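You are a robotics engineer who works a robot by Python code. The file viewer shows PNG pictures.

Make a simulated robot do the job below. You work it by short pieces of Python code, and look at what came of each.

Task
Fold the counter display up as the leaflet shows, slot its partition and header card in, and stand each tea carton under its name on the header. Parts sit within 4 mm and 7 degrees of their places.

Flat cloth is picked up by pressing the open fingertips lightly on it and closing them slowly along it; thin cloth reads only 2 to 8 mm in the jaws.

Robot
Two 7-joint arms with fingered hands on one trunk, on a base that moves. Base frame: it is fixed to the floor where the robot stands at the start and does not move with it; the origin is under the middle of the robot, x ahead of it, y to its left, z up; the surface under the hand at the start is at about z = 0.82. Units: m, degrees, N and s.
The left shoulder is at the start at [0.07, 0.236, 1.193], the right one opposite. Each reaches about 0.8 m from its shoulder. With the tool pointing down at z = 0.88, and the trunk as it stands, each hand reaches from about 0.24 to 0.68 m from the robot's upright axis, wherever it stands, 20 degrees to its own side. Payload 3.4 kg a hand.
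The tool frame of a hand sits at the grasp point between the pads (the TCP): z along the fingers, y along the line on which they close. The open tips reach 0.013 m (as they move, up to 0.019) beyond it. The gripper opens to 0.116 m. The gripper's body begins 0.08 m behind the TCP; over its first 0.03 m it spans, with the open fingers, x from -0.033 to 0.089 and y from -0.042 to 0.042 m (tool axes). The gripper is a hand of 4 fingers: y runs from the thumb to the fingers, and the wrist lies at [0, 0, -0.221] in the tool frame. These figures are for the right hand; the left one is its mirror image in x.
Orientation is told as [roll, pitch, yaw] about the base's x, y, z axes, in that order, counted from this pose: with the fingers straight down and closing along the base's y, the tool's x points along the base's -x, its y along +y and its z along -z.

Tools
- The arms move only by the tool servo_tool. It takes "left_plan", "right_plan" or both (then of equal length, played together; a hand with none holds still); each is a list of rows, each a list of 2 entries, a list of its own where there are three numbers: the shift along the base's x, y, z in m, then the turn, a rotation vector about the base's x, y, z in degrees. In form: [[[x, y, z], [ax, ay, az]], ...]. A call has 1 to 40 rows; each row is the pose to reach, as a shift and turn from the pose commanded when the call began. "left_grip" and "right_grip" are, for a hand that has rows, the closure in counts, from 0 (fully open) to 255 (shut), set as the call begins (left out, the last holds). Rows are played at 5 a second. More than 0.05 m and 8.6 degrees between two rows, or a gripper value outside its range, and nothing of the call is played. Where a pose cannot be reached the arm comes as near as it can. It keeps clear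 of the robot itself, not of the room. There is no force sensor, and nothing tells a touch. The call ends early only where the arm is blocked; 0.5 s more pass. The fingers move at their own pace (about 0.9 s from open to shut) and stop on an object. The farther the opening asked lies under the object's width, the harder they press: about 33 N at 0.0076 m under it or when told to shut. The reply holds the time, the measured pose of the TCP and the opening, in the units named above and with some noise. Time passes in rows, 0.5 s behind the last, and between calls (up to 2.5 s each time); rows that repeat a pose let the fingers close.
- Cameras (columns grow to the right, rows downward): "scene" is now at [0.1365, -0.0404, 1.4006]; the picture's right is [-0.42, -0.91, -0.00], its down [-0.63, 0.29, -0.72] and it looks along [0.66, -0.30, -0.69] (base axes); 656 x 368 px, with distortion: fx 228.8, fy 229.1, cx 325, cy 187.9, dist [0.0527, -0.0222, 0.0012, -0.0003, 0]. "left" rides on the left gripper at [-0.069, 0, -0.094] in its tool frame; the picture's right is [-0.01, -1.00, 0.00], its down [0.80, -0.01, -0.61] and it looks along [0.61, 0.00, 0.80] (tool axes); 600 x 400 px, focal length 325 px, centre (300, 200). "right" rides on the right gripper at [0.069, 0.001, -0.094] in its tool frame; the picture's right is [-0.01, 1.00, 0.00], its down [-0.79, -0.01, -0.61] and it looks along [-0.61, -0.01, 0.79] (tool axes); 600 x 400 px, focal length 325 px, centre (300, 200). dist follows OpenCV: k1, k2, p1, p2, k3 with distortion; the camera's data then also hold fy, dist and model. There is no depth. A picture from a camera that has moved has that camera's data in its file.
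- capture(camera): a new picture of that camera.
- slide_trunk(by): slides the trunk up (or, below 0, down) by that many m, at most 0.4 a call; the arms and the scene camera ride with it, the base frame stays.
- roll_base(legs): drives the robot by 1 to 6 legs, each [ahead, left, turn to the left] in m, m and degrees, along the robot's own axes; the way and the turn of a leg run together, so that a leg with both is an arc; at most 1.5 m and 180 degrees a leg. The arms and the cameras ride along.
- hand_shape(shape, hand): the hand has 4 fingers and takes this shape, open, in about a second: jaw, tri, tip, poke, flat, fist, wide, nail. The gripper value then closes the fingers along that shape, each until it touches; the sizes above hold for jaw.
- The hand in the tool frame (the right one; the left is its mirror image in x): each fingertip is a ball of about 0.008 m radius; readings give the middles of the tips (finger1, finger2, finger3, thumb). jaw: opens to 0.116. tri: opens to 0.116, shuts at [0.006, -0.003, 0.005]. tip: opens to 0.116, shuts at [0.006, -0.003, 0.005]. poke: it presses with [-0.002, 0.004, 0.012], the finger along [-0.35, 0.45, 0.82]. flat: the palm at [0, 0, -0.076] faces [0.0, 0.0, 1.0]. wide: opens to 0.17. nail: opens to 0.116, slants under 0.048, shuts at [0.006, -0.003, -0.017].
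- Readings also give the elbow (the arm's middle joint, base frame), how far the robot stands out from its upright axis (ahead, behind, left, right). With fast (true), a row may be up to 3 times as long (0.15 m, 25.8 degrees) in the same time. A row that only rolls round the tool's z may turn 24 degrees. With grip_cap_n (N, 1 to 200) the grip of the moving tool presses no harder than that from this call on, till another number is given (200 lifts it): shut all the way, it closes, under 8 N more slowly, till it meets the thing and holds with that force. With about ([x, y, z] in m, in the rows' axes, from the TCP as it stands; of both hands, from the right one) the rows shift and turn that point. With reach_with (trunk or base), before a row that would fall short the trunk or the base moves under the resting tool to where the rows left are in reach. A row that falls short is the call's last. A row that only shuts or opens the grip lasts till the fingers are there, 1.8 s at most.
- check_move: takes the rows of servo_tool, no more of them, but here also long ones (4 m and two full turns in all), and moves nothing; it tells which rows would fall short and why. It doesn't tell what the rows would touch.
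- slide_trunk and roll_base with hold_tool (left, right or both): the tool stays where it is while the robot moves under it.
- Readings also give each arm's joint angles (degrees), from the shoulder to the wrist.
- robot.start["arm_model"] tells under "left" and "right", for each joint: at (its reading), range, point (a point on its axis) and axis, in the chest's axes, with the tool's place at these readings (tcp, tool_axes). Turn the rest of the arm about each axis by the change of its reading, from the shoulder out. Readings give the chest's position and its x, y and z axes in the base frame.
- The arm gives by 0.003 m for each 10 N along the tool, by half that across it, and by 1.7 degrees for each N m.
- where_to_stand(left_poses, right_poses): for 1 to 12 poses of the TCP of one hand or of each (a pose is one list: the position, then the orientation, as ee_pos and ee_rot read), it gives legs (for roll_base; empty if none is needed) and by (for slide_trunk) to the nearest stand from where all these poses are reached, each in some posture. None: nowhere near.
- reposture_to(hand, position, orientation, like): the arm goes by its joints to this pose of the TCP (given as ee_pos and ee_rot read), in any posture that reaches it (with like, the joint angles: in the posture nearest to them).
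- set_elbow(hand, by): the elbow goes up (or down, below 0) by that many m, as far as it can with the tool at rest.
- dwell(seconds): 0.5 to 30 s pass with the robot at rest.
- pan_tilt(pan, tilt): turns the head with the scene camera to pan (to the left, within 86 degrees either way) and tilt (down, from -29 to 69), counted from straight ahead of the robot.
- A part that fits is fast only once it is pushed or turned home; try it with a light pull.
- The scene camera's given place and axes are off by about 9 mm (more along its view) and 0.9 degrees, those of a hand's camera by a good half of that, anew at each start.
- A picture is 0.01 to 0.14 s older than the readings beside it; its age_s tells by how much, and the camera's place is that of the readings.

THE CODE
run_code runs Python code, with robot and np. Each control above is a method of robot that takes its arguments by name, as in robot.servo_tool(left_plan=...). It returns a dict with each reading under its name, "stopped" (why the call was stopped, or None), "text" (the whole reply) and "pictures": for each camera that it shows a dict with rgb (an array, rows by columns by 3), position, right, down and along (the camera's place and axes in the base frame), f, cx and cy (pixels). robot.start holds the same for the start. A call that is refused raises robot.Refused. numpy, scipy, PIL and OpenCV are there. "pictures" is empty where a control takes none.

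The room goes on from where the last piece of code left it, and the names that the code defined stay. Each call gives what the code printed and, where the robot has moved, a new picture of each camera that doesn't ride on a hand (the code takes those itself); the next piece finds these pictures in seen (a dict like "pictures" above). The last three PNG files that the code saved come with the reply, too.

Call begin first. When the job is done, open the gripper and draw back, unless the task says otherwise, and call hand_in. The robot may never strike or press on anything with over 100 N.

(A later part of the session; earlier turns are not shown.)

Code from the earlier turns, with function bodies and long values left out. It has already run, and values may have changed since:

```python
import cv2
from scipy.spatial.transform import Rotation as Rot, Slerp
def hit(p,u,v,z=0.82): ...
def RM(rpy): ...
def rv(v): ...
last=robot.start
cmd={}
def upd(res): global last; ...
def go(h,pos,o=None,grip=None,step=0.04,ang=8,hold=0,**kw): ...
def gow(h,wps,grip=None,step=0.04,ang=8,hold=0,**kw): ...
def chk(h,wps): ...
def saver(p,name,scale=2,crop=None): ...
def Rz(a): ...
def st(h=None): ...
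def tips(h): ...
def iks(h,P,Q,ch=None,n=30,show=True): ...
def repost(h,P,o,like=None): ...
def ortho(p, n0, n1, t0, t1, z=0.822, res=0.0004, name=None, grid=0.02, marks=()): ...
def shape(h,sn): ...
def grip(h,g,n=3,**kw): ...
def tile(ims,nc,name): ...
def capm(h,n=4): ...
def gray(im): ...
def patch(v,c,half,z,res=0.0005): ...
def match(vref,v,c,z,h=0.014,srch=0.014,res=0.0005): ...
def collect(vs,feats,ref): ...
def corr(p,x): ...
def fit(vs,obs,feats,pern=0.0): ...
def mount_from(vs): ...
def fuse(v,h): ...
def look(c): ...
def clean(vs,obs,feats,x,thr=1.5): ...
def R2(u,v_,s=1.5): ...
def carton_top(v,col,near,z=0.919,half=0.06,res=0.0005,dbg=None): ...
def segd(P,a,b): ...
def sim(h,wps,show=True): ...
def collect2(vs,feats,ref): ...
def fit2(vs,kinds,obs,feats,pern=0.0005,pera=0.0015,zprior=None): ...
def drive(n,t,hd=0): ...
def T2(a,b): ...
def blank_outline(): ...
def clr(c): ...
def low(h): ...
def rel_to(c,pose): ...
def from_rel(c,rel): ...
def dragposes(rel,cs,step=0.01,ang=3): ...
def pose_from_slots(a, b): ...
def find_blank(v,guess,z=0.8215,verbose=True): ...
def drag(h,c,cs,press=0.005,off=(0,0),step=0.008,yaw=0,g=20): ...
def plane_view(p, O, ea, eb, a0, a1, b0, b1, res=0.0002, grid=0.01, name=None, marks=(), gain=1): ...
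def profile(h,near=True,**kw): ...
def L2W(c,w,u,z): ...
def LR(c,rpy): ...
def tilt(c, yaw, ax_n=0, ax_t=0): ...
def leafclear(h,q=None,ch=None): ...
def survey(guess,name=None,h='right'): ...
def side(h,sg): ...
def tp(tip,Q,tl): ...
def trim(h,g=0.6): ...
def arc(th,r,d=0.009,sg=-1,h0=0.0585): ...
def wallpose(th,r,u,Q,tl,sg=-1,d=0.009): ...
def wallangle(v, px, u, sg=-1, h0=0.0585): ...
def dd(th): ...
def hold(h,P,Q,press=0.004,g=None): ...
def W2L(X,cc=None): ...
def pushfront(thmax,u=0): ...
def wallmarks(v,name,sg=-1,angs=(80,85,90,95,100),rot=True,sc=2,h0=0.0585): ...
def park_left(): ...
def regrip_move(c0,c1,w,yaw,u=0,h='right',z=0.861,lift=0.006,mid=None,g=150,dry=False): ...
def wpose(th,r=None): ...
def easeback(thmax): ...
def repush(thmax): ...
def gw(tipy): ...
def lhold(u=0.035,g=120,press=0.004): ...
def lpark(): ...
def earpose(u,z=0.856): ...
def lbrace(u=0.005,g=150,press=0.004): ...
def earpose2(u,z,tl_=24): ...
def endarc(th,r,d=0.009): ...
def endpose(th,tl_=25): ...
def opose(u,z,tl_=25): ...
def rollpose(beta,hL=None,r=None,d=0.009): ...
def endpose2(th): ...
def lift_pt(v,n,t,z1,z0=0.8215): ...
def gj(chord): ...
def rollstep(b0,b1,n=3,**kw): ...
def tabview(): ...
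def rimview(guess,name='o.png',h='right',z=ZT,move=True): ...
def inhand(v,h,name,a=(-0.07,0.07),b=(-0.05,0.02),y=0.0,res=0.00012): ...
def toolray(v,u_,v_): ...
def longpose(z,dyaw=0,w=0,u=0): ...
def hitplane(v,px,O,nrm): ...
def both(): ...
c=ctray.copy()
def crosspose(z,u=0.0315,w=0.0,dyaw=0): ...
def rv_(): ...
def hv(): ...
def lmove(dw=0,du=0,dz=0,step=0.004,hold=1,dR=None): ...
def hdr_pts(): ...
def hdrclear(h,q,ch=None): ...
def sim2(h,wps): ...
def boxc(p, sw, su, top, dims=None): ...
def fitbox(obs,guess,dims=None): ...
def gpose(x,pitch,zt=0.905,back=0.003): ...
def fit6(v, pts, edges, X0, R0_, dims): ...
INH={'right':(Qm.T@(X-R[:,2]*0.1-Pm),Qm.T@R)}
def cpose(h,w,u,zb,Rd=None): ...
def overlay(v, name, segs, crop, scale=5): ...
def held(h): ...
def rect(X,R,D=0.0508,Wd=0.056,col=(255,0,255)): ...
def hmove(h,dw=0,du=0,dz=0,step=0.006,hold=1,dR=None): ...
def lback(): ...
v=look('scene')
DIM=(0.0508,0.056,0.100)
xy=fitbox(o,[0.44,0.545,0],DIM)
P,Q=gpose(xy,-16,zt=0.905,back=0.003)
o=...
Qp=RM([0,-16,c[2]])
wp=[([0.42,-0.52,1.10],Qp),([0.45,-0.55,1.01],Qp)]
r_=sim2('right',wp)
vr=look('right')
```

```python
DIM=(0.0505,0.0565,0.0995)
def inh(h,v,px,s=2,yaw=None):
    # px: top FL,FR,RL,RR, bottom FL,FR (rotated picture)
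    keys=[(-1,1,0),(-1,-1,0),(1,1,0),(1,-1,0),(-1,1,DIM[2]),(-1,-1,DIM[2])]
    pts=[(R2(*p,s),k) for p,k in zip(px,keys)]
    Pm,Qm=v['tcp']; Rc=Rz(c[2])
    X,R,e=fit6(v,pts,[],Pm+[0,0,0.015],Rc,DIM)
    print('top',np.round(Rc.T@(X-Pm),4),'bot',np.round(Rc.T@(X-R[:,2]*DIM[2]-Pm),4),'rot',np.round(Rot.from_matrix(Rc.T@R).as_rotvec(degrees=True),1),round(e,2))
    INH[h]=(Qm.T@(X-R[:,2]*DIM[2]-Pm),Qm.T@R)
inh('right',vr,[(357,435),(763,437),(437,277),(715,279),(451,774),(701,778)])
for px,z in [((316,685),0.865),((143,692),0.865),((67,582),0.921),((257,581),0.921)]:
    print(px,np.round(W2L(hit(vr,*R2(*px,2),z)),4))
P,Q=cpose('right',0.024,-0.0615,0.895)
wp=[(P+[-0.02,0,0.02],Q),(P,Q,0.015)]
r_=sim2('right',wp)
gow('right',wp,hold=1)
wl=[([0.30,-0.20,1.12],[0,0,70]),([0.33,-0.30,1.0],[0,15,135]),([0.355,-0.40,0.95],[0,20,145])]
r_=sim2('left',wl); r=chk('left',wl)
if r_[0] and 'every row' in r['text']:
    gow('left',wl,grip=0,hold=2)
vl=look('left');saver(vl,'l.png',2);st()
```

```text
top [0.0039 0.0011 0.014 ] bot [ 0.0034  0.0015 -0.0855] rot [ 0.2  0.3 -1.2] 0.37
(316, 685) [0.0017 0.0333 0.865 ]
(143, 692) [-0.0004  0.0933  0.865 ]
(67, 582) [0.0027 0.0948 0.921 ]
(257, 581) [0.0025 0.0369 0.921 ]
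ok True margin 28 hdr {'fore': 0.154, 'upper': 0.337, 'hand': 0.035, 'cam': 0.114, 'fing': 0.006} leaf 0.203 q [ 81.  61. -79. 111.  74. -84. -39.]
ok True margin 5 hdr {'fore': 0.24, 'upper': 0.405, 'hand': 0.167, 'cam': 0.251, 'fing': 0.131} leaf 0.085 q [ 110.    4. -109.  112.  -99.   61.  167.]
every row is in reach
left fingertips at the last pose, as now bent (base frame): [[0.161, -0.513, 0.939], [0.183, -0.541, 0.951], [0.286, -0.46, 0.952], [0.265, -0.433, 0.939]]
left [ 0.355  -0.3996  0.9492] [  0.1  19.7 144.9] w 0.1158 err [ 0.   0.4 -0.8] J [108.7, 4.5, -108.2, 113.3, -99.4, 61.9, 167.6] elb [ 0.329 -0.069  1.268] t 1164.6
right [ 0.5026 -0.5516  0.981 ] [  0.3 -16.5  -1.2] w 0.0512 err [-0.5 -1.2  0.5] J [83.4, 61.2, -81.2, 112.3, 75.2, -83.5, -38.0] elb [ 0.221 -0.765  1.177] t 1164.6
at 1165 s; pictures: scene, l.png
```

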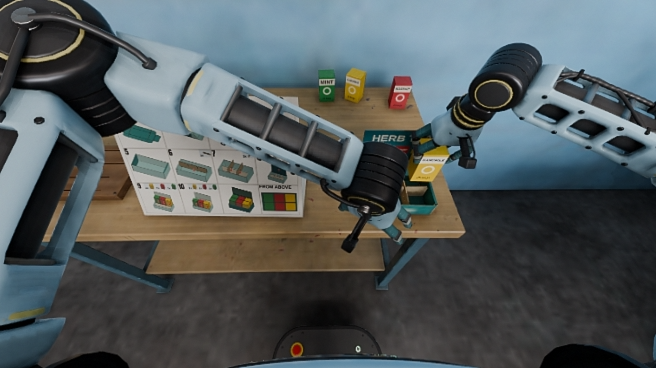

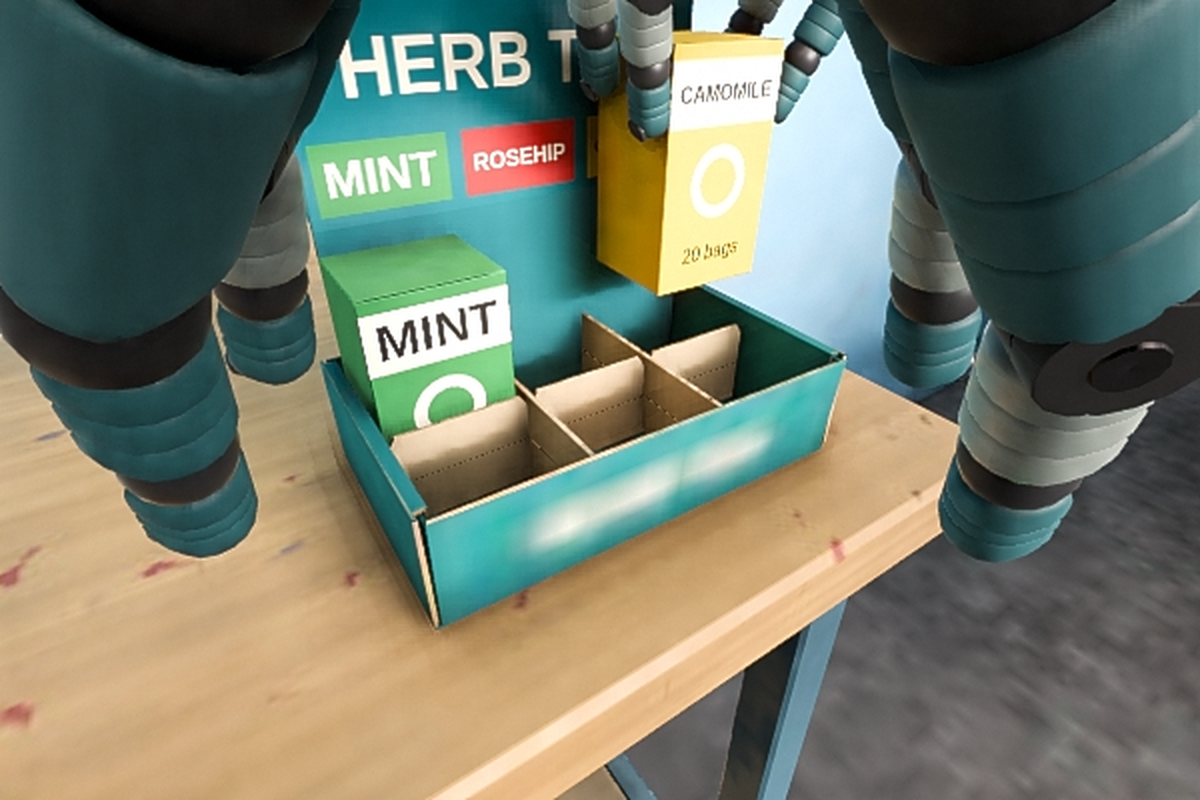

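```python
X,R=held('right'); print('held',np.round(W2L(X),4))
for px,z in [((658,295),X[2]),((751,271),X[2]),((597,258),X[2]),((646,355),0.865),((584,314),0.865),((740,323),0.865),((531,392),0.865),((703,285),0.8735),((832,355),0.8735)]:
    print(px,np.round(W2L(hit(vl,*R2(*px,2),z)),4))
segs=rect(X,R)+rect(np.r_[X[:2],0.865],R,col=(255,0,0))
overlay(vl,'o.png',segs,(260,110,440,230),6)
```

```text
held [ 0.0237 -0.0622  0.8955]
(658, 295) [-0.0017 -0.0341  0.8955]
(751, 271) [-0.0027 -0.0904  0.8955]
(597, 258) [ 0.0526 -0.0364  0.8955]
(646, 355) [ 0.0003 -0.0305  0.865 ]
(584, 314) [ 0.0549 -0.0297  0.865 ]
(740, 323) [ 0.0021 -0.0926  0.865 ]
(531, 392) [-0.      0.0312  0.865 ]
(703, 285) [ 0.0362 -0.0956  0.8735]
(832, 355) [-0.057  -0.0914  0.8735]
at 1165 s; pictures: o.png
```

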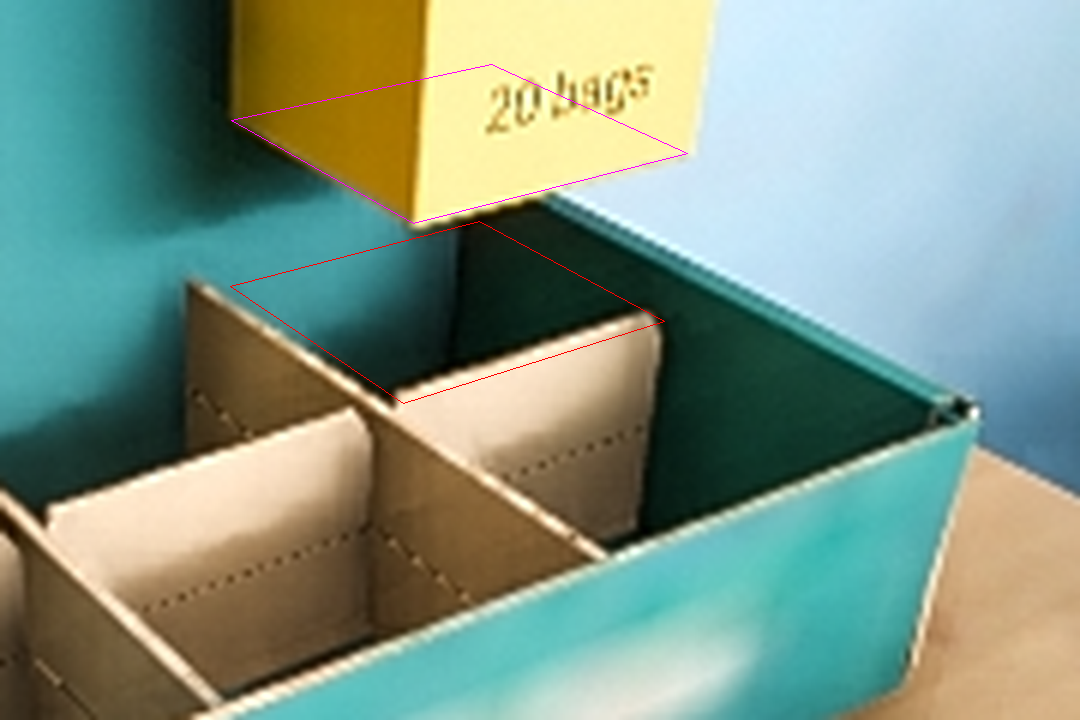

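```python
print(hmove('right',dw=0.0045,du=0.0,dz=-0.018,dR=Rz(1.5)))
vl=look('left');saver(vl,'l.png',6,crop=(160,170,340,290))
X,R=held('right'); print('held',np.round(W2L(X),4))
overlay(vl,'o.png',rect(X,R)+rect(np.r_[X[:2],0.865],R,col=(255,0,0)),(260,110,440,230),6)
```

```text
[0.1018 0.0674 1.3038]
held [ 0.0287 -0.0615  0.8783]
at 1167 s; pictures: scene, l.png, o.png
```

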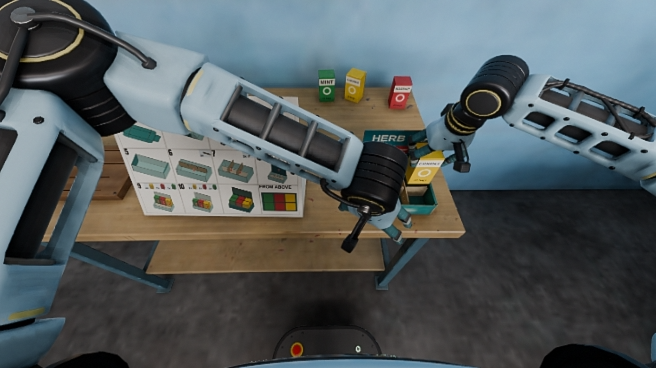

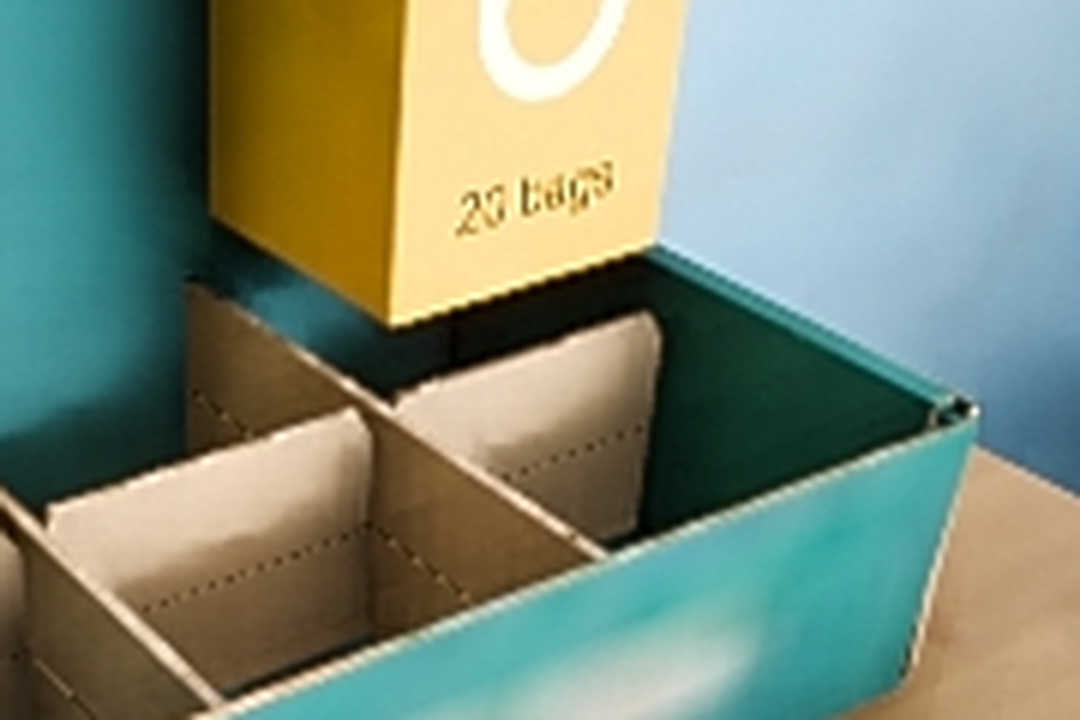

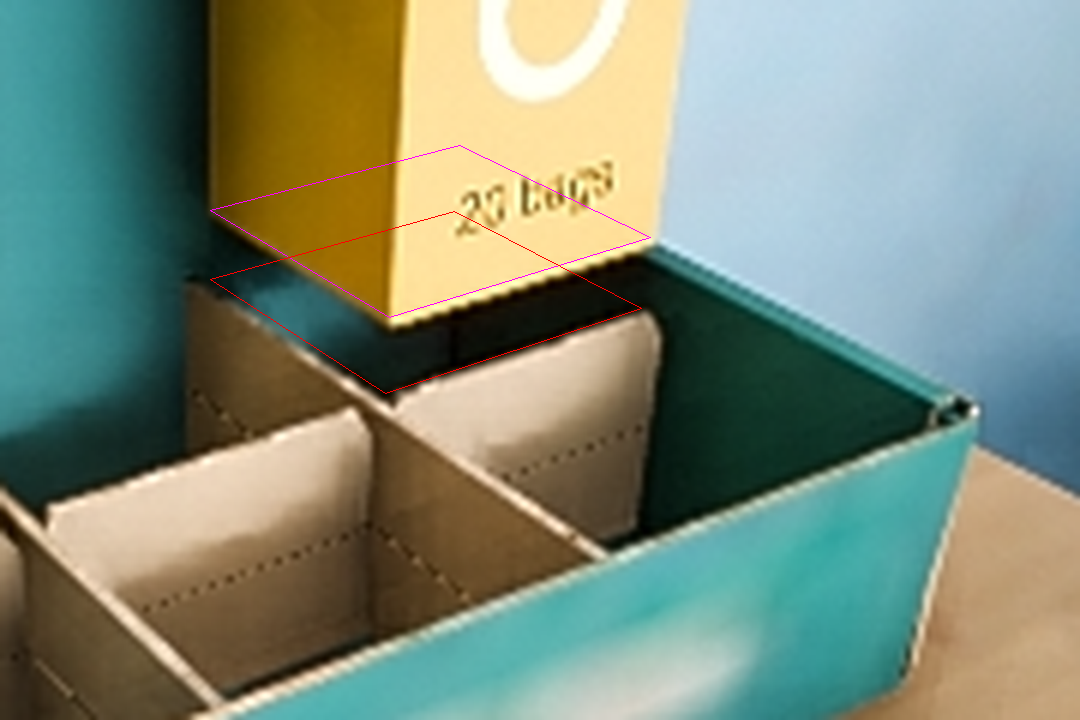

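```python
for k in range(5):
    e=hmove('right',dz=-0.004,dw=0.0005 if k==0 else 0); print(np.round(e,1))
    if e[2]>2.6: break
vl=look('left');saver(vl,'l.png',6,crop=(160,170,340,290))
X,R=held('right'); print('held',np.round(W2L(X),4))
```

```text
[-0.2  0.   0.4]
[-1.   0.3  1.4]
[-0.7  0.9  0. ]
[-0.5  0.8  0.2]
[-0.6  1.2  1.3]
held [ 0.0283 -0.0604  0.8583]
at 1170 s; pictures: scene, l.png
```

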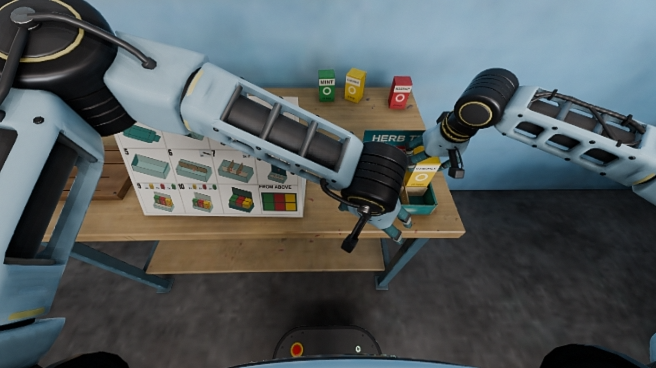

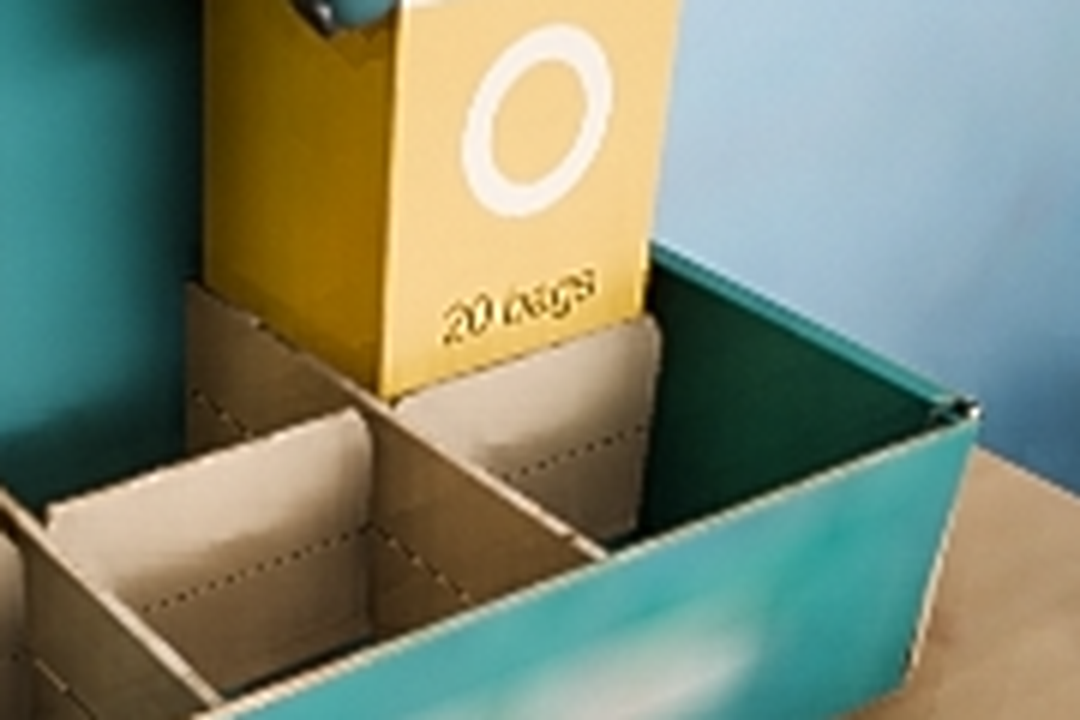

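```python
e=hmove('right',du=-0.0012,dz=-0.016); print(np.round(e,1)); assert e[2]<3
e=hmove('right',dz=-0.014); print(np.round(e,1))
for k in range(3):
    e=hmove('right',dz=-0.0025); print(np.round(e,1),np.round(W2L(held('right')[0]),4))
    if e[2]>2.5: break
vl=look('left');saver(vl,'l.png',3,crop=(150,130,450,400))
grip('right',85,n=4)
hmove('right',dw=-0.012,dz=0.05,step=0.012)
vl=look('left');saver(vl,'l2.png',3,crop=(150,130,450,400))
```

```text
[-2.6  0.4  1.4]
[-0.7  0.9  0.8]
[-0.5  0.6  0.6] [ 0.0287 -0.0621  0.8251]
[-0.3  0.4  1.6] [ 0.0287 -0.0624  0.8236]
[-1.2 -0.3  2.5] [ 0.0279 -0.063   0.822 ]
at 1177 s; pictures: scene, l.png, l2.png
```

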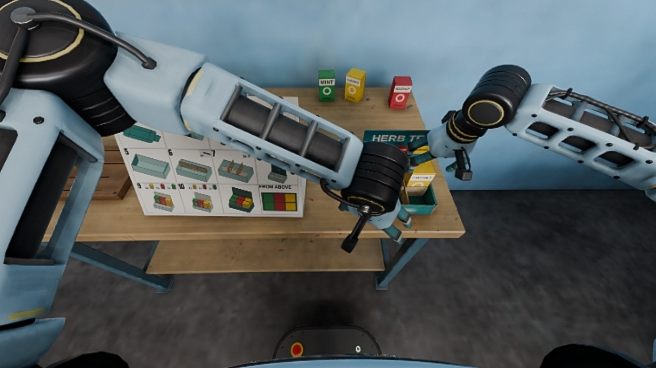

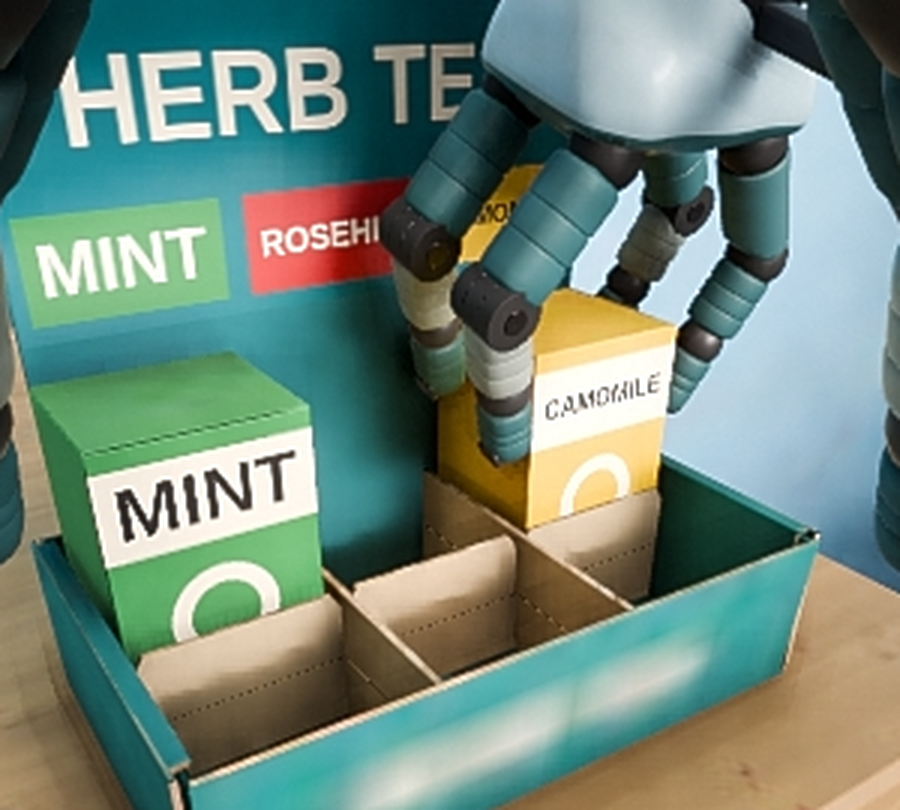

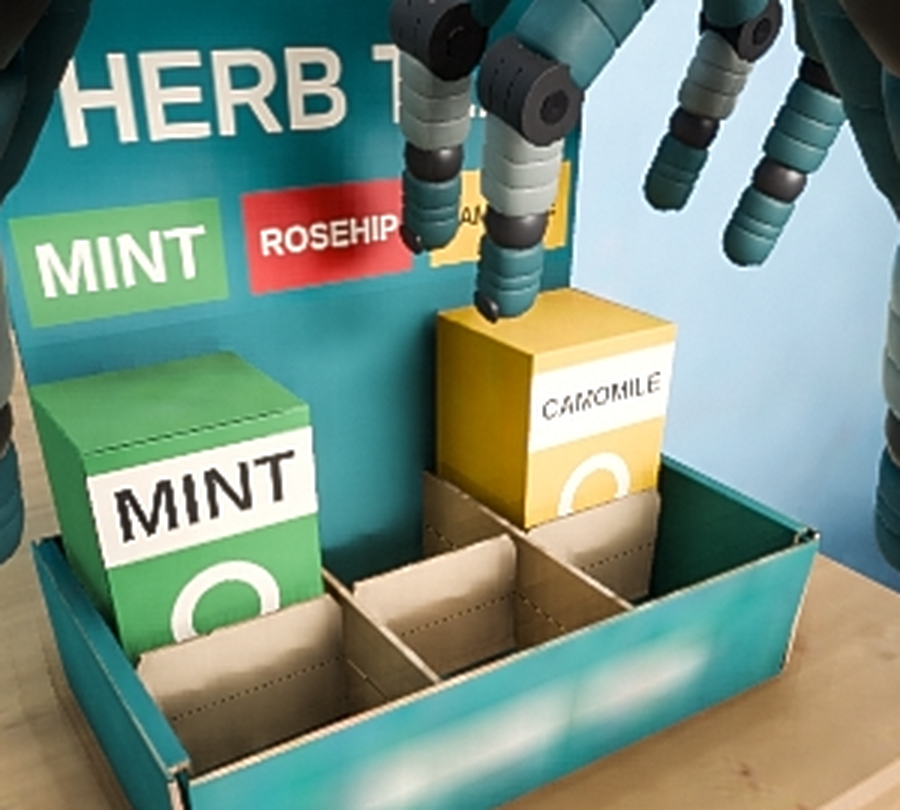

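```python
go('left',[0.33,-0.30,1.0],[0,15,135]); lback()
gow('right',[([0.45,-0.54,1.04],None),([0.40,-0.50,1.14],[0,-10,0])])
drive(0.0,0.70)
wp=[([0.49,0.563,1.0],[0,-12,0])]
r_=sim2('right',wp); assert r_[0]
gow('right',wp,grip=0,hold=2)
vr=look('right');saver(vr,'r.png',2);st()
```

```text
base (array([0.0012, 0.6821]), -0.6999999999999993, 1.1899)
ok True margin 11 hdr {'fore': 0.686, 'upper': 0.681, 'hand': 0.877, 'cam': 0.911, 'fing': 0.837} leaf 0.262 q [ 88.  39. -83. 106.  79. -91. -25.]
left [0.2927 0.8946 1.16  ] [-0.1 -0.2 -0.5] w 0.1158 err [-2.1 -0.1  1. ] J [114.8, 65.1, -72.4, 131.9, -53.8, 110.7, -14.4] elb [0.2   1.158 1.262] t 1192.6
right [0.4876 0.5618 1.0005] [  0.1 -11.9   0.1] w 0.1153 err [-2.4 -1.2  0.5] J [87.8, 39.8, -82.9, 107.4, 79.3, -91.0, -23.9] elb [0.293 0.296 1.186] t 1192.6
at 1193 s; pictures: scene, r.png
```

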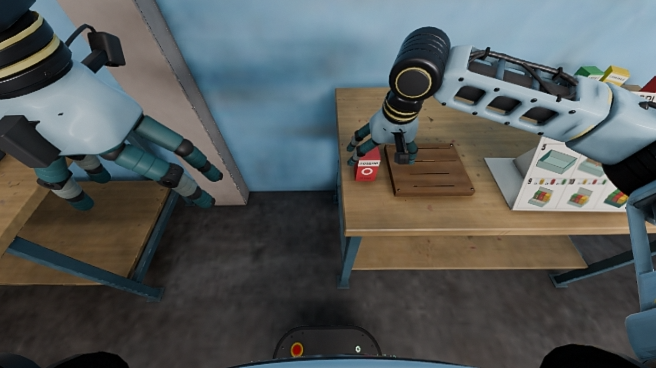

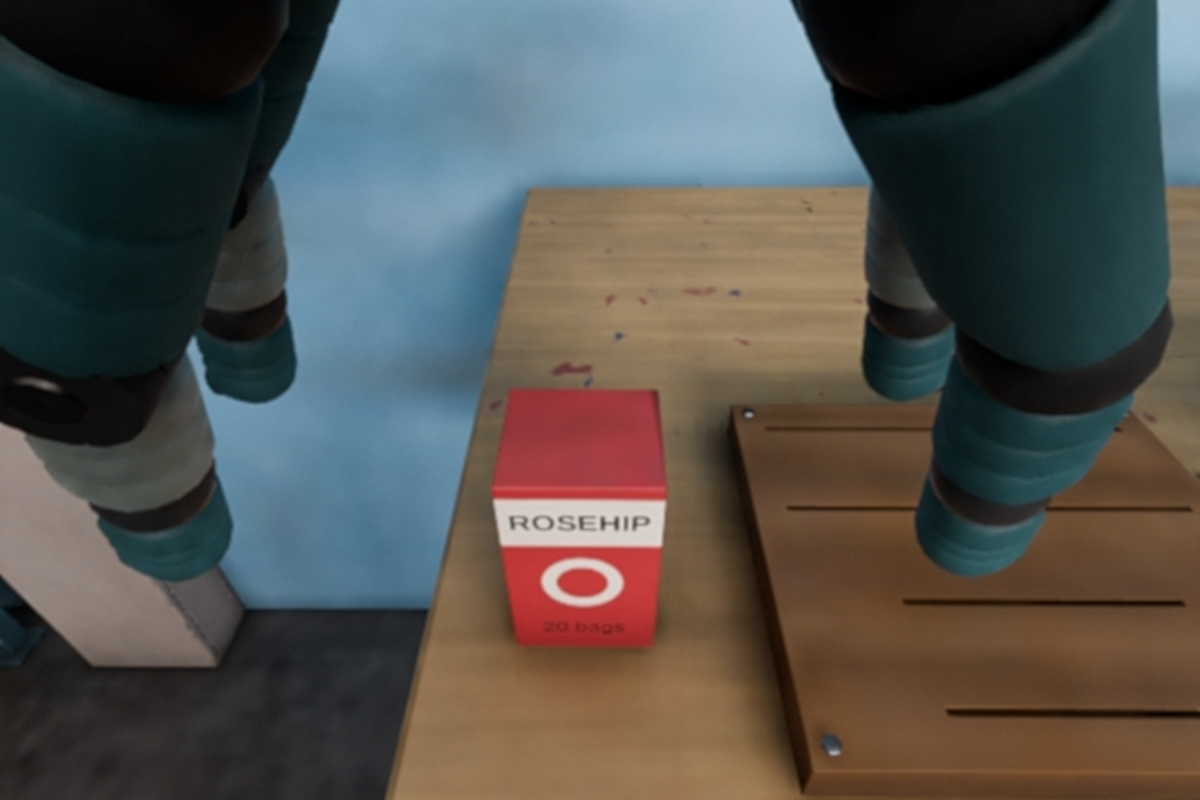

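```python
def six(v,px,s=2):
    keys=[(-1,1,1),(-1,-1,1),(1,1,1),(1,-1,1),(-1,1,0),(-1,-1,0)]
    return [(v,R2(*p,s))+k for p,k in zip(px,keys)]
xr2=fitbox(six(vr,[(492,486),(667,488),(510,389),(657,390),(517,644),(653,646)]),[0.57,0.565,0],DIM)
P,Q=gpose(xr2,-10,zt=0.9155,back=0.003)
wp=[(P-Q[:,2]*0.045+[0,0,0.005],Q),(P,Q,0.015)]
r_=sim2('right',wp); assert r_[0]
gow('right',wp,grip=55,hold=2)
vr=look('right');saver(vr,'r.png',2);st();print(np.round(tips('right'),4))
```

```text
[ 0.5715  0.5644 -0.8996] rms 0.48
ok True margin 27 hdr {'fore': 0.714, 'upper': 0.709, 'hand': 0.909, 'cam': 0.932, 'fing': 0.886} leaf 0.252 q [ 81.  28. -87.  80.  75. -81. -37.]
left [0.2931 0.8949 1.1599] [-0.1 -0.2 -0.5] w 0.1158 err [-1.7  0.2  0.9] J [114.9, 65.2, -72.4, 132.0, -53.8, 110.7, -14.4] elb [0.203 1.155 1.26 ] t 1194.4
right [0.5668 0.5631 0.9154] [ -0.  -10.1  -0.7] w 0.0918 err [-1.7 -1.3 -0.1] J [81.4, 28.7, -87.8, 81.7, 74.6, -81.0, -36.0] elb [0.318 0.34  1.156] t 1194.4
[[0.5498 0.6178 0.9071]
 [0.5876 0.6155 0.913 ]
 [0.586  0.5105 0.914 ]
 [0.5494 0.5099 0.9077]]
at 1194 s; pictures: scene, r.png
```

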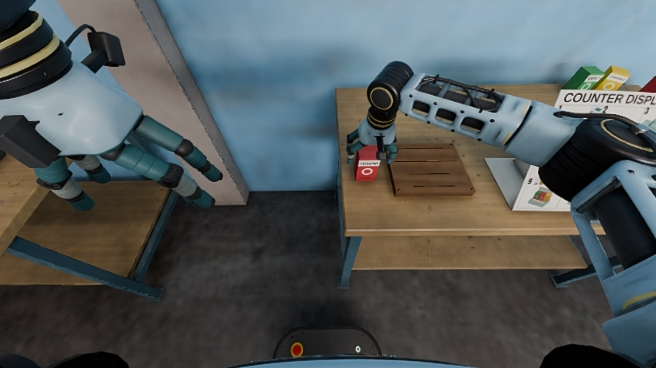

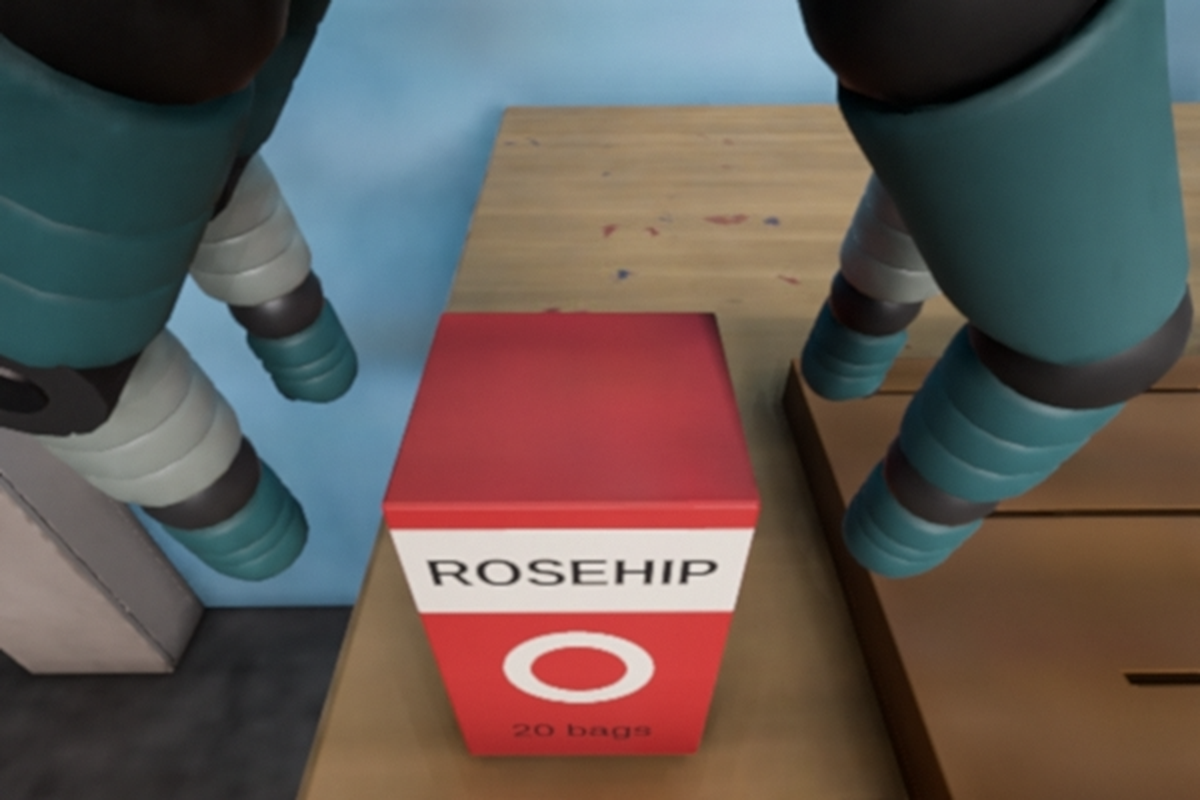

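```python
xr2=fitbox(six(vr,[(383,503),(761,502),(442,313),(715,313),(471,754),(698,753)]),xr2,DIM)
go('right',cmd['right'][0]+[0.0008,0,0],hold=1)
grip('right',255,n=6,grip_cap_n=8); print(last['right_grip_width']); print(np.round(tips('right'),4))
go('right',cmd['right'][0]+[0,0,0.03],step=0.008,hold=3)
vr=look('right');saver(vr,'r.png',2);st()
```

```text
[ 0.5711  0.5644 -0.8514] rms 0.65
0.0518
[[0.5513 0.5982 0.9083]
 [0.5883 0.5977 0.9143]
 [0.5879 0.5289 0.9145]
 [0.5516 0.5285 0.9077]]
left [0.2937 0.894  1.1598] [-0.1 -0.2 -0.5] w 0.1158 err [-1.1 -0.6  0.8] J [114.9, 65.2, -72.4, 131.9, -53.8, 110.7, -14.4] elb [0.2   1.157 1.258] t 1199.7
right [0.5671 0.5639 0.944 ] [ -0.  -10.1  -0.7] w 0.0518 err [-2.3 -0.5 -1.5] J [83.7, 28.8, -85.9, 82.2, 76.2, -84.2, -36.4] elb [0.32  0.342 1.163] t 1199.7
at 1200 s; pictures: scene, r.png
```

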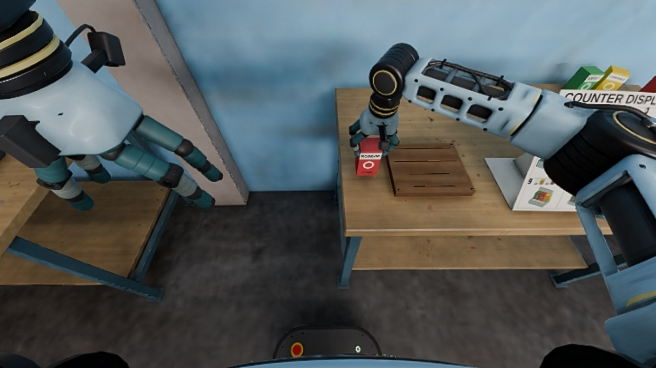

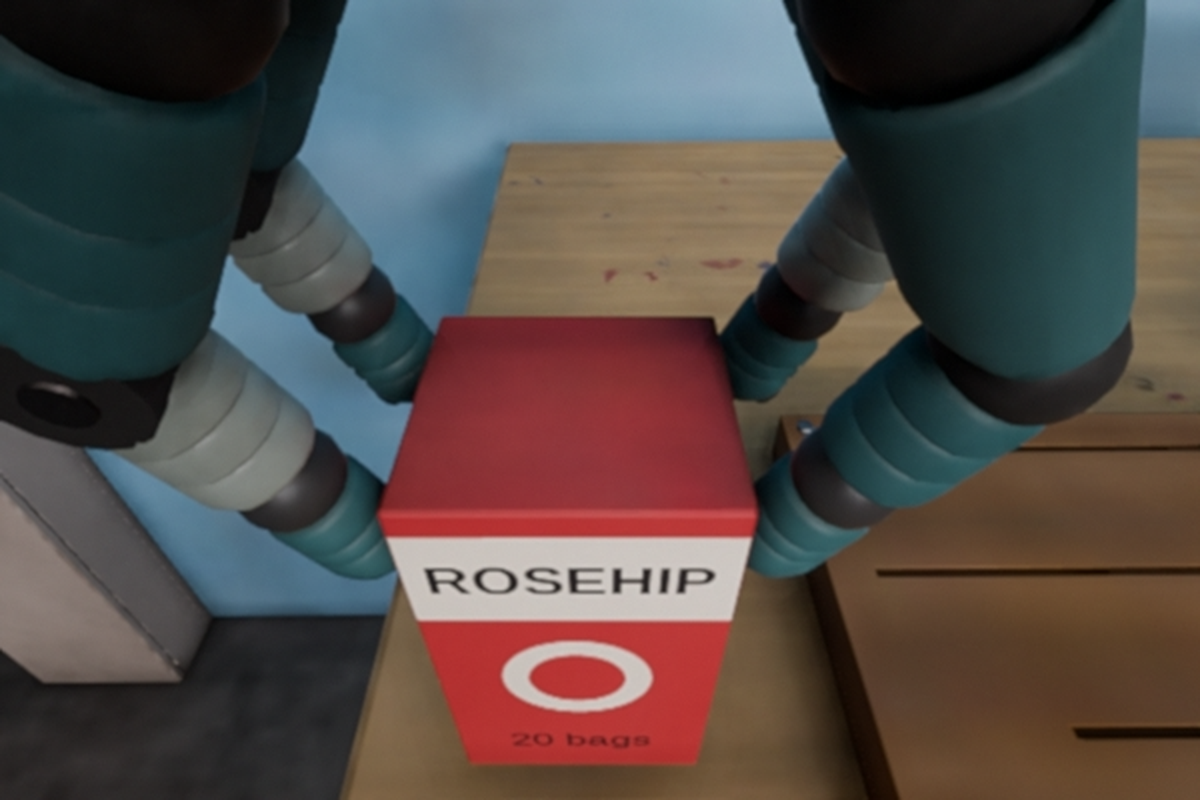

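```python
v1=vr
upd(robot.dwell(seconds=6)); v2=look('right')
a=cv2.cvtColor(v1['rgb'],cv2.COLOR_RGB2GRAY)[20:150,240:390].astype('f4'); b=cv2.cvtColor(v2['rgb'],cv2.COLOR_RGB2GRAY)[20:150,240:390].astype('f4')
sh=cv2.phaseCorrelate(a,b); print(sh)
assert np.hypot(*sh[0])<0.5
gow('right',[([0.52,0.55,1.03],None),([0.40,0.51,1.14],None)],step=0.025)
drive(0.0,-0.30)
Qp=RM([0,-10,c[2]])
wp=[([0.44,-0.488,1.08],Qp),([0.45,-0.486,1.04],Qp)]
r_=sim2('right',wp); assert r_[0] and r_[1]>0.03
gow('right',wp,step=0.03,hold=2)
vr=look('right');saver(vr,'r.png',2);st()
```

```text
((0.0031516896631273994, 0.5007873780133139), 0.900026547278887)
Traceback (most recent call last):
  File "code154", line 5, in <module>
    assert np.hypot(*sh[0])<0.5
           ^^^^^^^^^^^^^^^^^^^^
AssertionError
at 1206 s; pictures: scene
```

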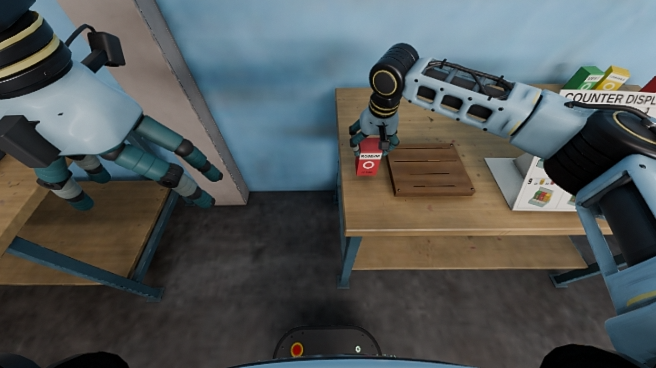

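```python
print(cv2.phaseCorrelate(a.copy(),a.copy()))
a=cv2.cvtColor(v1['rgb'],cv2.COLOR_RGB2GRAY)[20:148,250:378].astype('f4'); b=cv2.cvtColor(v2['rgb'],cv2.COLOR_RGB2GRAY)[20:148,250:378].astype('f4')
print(cv2.phaseCorrelate(a.copy(),b.copy()),cv2.phaseCorrelate(a.copy(),a.copy()))
```

```text
((0.0, 0.5), 1.0)
((0.028342884482277952, 0.010347733857898334), 0.899581968318671) ((0.0, 0.0), 1.0)
at 1206 s; pictures: none, as the robot has not moved
```

```python
gow('right',[([0.52,0.55,1.03],None),([0.40,0.51,1.14],None)],step=0.025)
drive(0.0,-0.30)
Qp=RM([0,-10,c[2]])
wp=[([0.44,-0.488,1.08],Qp),([0.45,-0.486,1.04],Qp)]
r_=sim2('right',wp); assert r_[0] and r_[1]>0.03
gow('right',wp,step=0.03,hold=2)
vr=look('right');saver(vr,'r.png',2);st()
```

```text
base (array([ 0.0029, -0.2802]), -0.8000000000000007, 1.1911)
ok True margin 12 hdr {'fore': 0.227, 'upper': 0.327, 'hand': 0.111, 'cam': 0.187, 'fing': 0.066} leaf 0.156 q [ 93.  56. -81. 117.  88. -95. -29.]
left [ 0.2917 -0.0732  1.1597] [ 0.  -0.3 -0.5] w 0.1158 err [ 0.3  1.9 -0.4] J [115.2, 65.1, -72.7, 131.8, -53.7, 110.7, -14.5] elb [0.2   0.191 1.259] t 1215.2
right [ 0.4483 -0.4833  1.0412] [ -0.3 -10.2  -2. ] w 0.0518 err [-1.7  2.7  1.2] J [92.4, 56.1, -79.8, 117.5, 87.6, -95.6, -27.8] elb [ 0.239 -0.728  1.203] t 1215.2
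at 1215 s; pictures: scene, r.png
```

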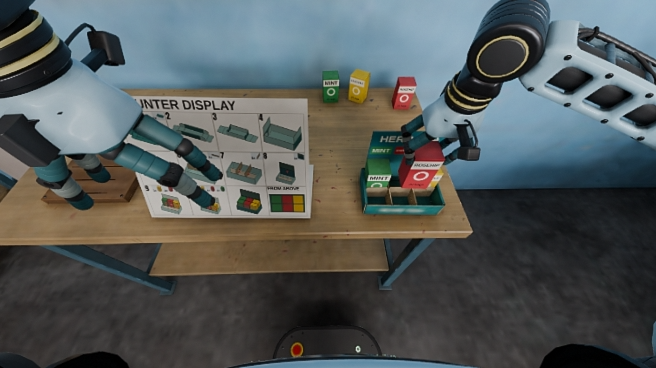

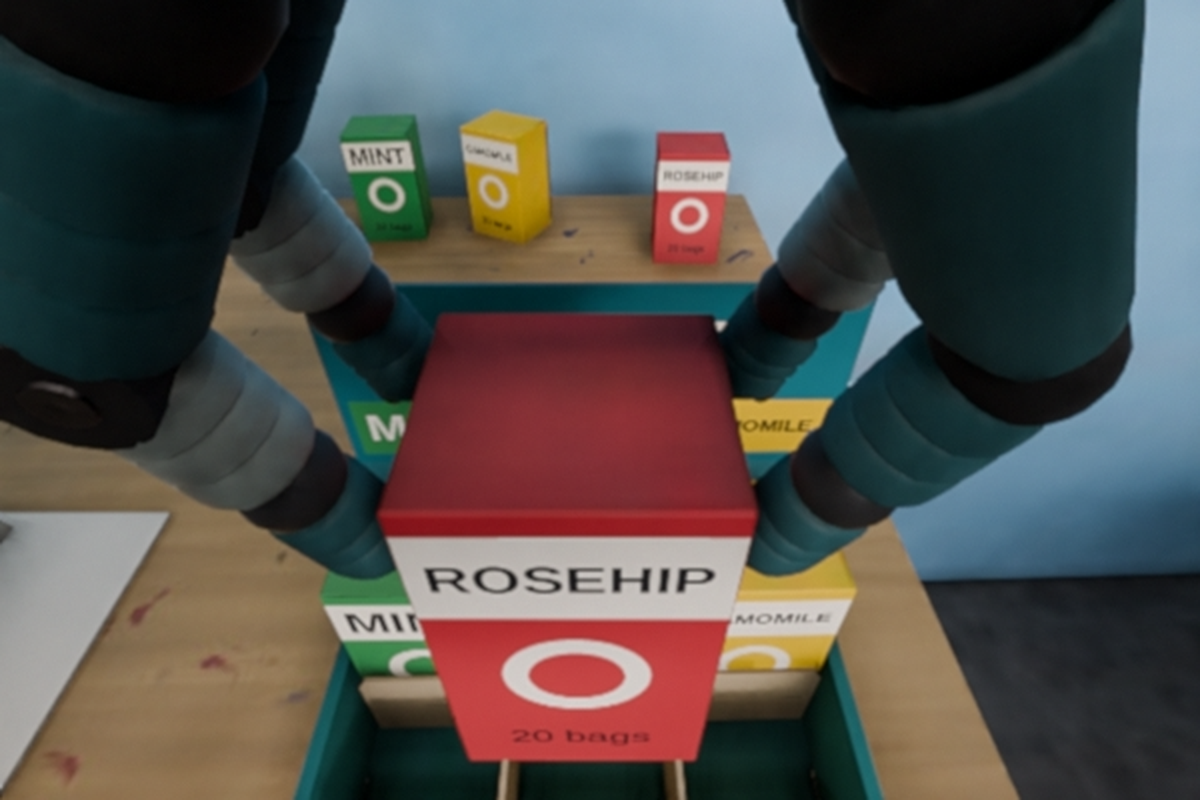

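```python
inh('right',vr,[(377,509),(757,510),(440,314),(714,316),(468,761),(697,761)])
for px,z in [((359,678),0.865),((820,671),0.865),((510,763),0.865),((673,763),0.865),((320,594),0.921),((857,588),0.921)]:
    print(px,np.round(W2L(hit(vr,*R2(*px,2),z)),4))
P1,Q=cpose('right',0.022,0.0,0.935)
P,Q=cpose('right',0.024,0.0,0.885)
wp=[(P1,Q,0.02),(P,Q,0.012)]
r_=sim2('right',wp)
gow('right',wp,hold=1)
wl=[([0.30,-0.19,1.12],[0,0,70]),([0.32,-0.28,1.0],[0,15,135]),([0.335,-0.36,0.95],[0,20,145])]
r_=sim2('left',wl); r=chk('left',wl)
if r_[0] and 'every row' in r['text']:
    gow('left',wl,grip=0,hold=2)
vl=look('left');saver(vl,'l.png',2);st()
vr=look('right');saver(vr,'r.png',2)
X,R=held('right'); print('held',np.round(W2L(X),4))
overlay(vl,'o.png',rect(X,R)+rect(np.r_[X[:2],0.865],R,col=(0,0,255)),(210,100,390,220),6)
```

```text
top [0.0024 0.0019 0.0046] bot [ 0.0023  0.0013 -0.0949] rot [-0.4  0.1 -0.6] 0.45
(359, 678) [-0.0004  0.0954  0.865 ]
(820, 671) [ 0.0014 -0.0903  0.865 ]
(510, 763) [-0.0322  0.0319  0.865 ]
(673, 763) [-0.0326 -0.0277  0.865 ]
(320, 594) [0.0031 0.0962 0.921 ]
(857, 588) [ 0.0045 -0.0913  0.921 ]
ok True margin 21 hdr {'fore': 0.149, 'upper': 0.292, 'hand': 0.029, 'cam': 0.108, 'fing': 0.003} leaf 0.142 q [ 86.  51. -84. 104.  80. -87. -36.]
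ok True margin 3 hdr {'fore': 0.265, 'upper': 0.404, 'hand': 0.192, 'cam': 0.28, 'fing': 0.163} leaf 0.086 q [  95.   10.  -99.  120. -110.   76.  169.]
every row is in reach
left fingertips at the last pose, as now bent (base frame): [[0.154, -0.469, 0.938], [0.176, -0.497, 0.951], [0.28, -0.415, 0.953], [0.258, -0.388, 0.939]]
left [ 0.3357 -0.3587  0.9495] [ -0.2  19.6 145.2] w 0.1158 err [ 0.7  1.3 -0.5] J [106.6, 7.8, -107.1, 120.1, -103.6, 65.4, 172.6] elb [ 0.336 -0.035  1.262] t 1222.6
right [ 0.5058 -0.4892  0.9806] [ -0.2 -10.2  -1.6] w 0.0518 err [-0.9  0.4  0.7] J [86.8, 50.6, -84.8, 104.6, 80.2, -87.4, -35.2] elb [ 0.262 -0.711  1.183] t 1222.6
held [ 0.023  -0.      0.8857]
at 1223 s; pictures: scene, l.png, r.png, o.png
```

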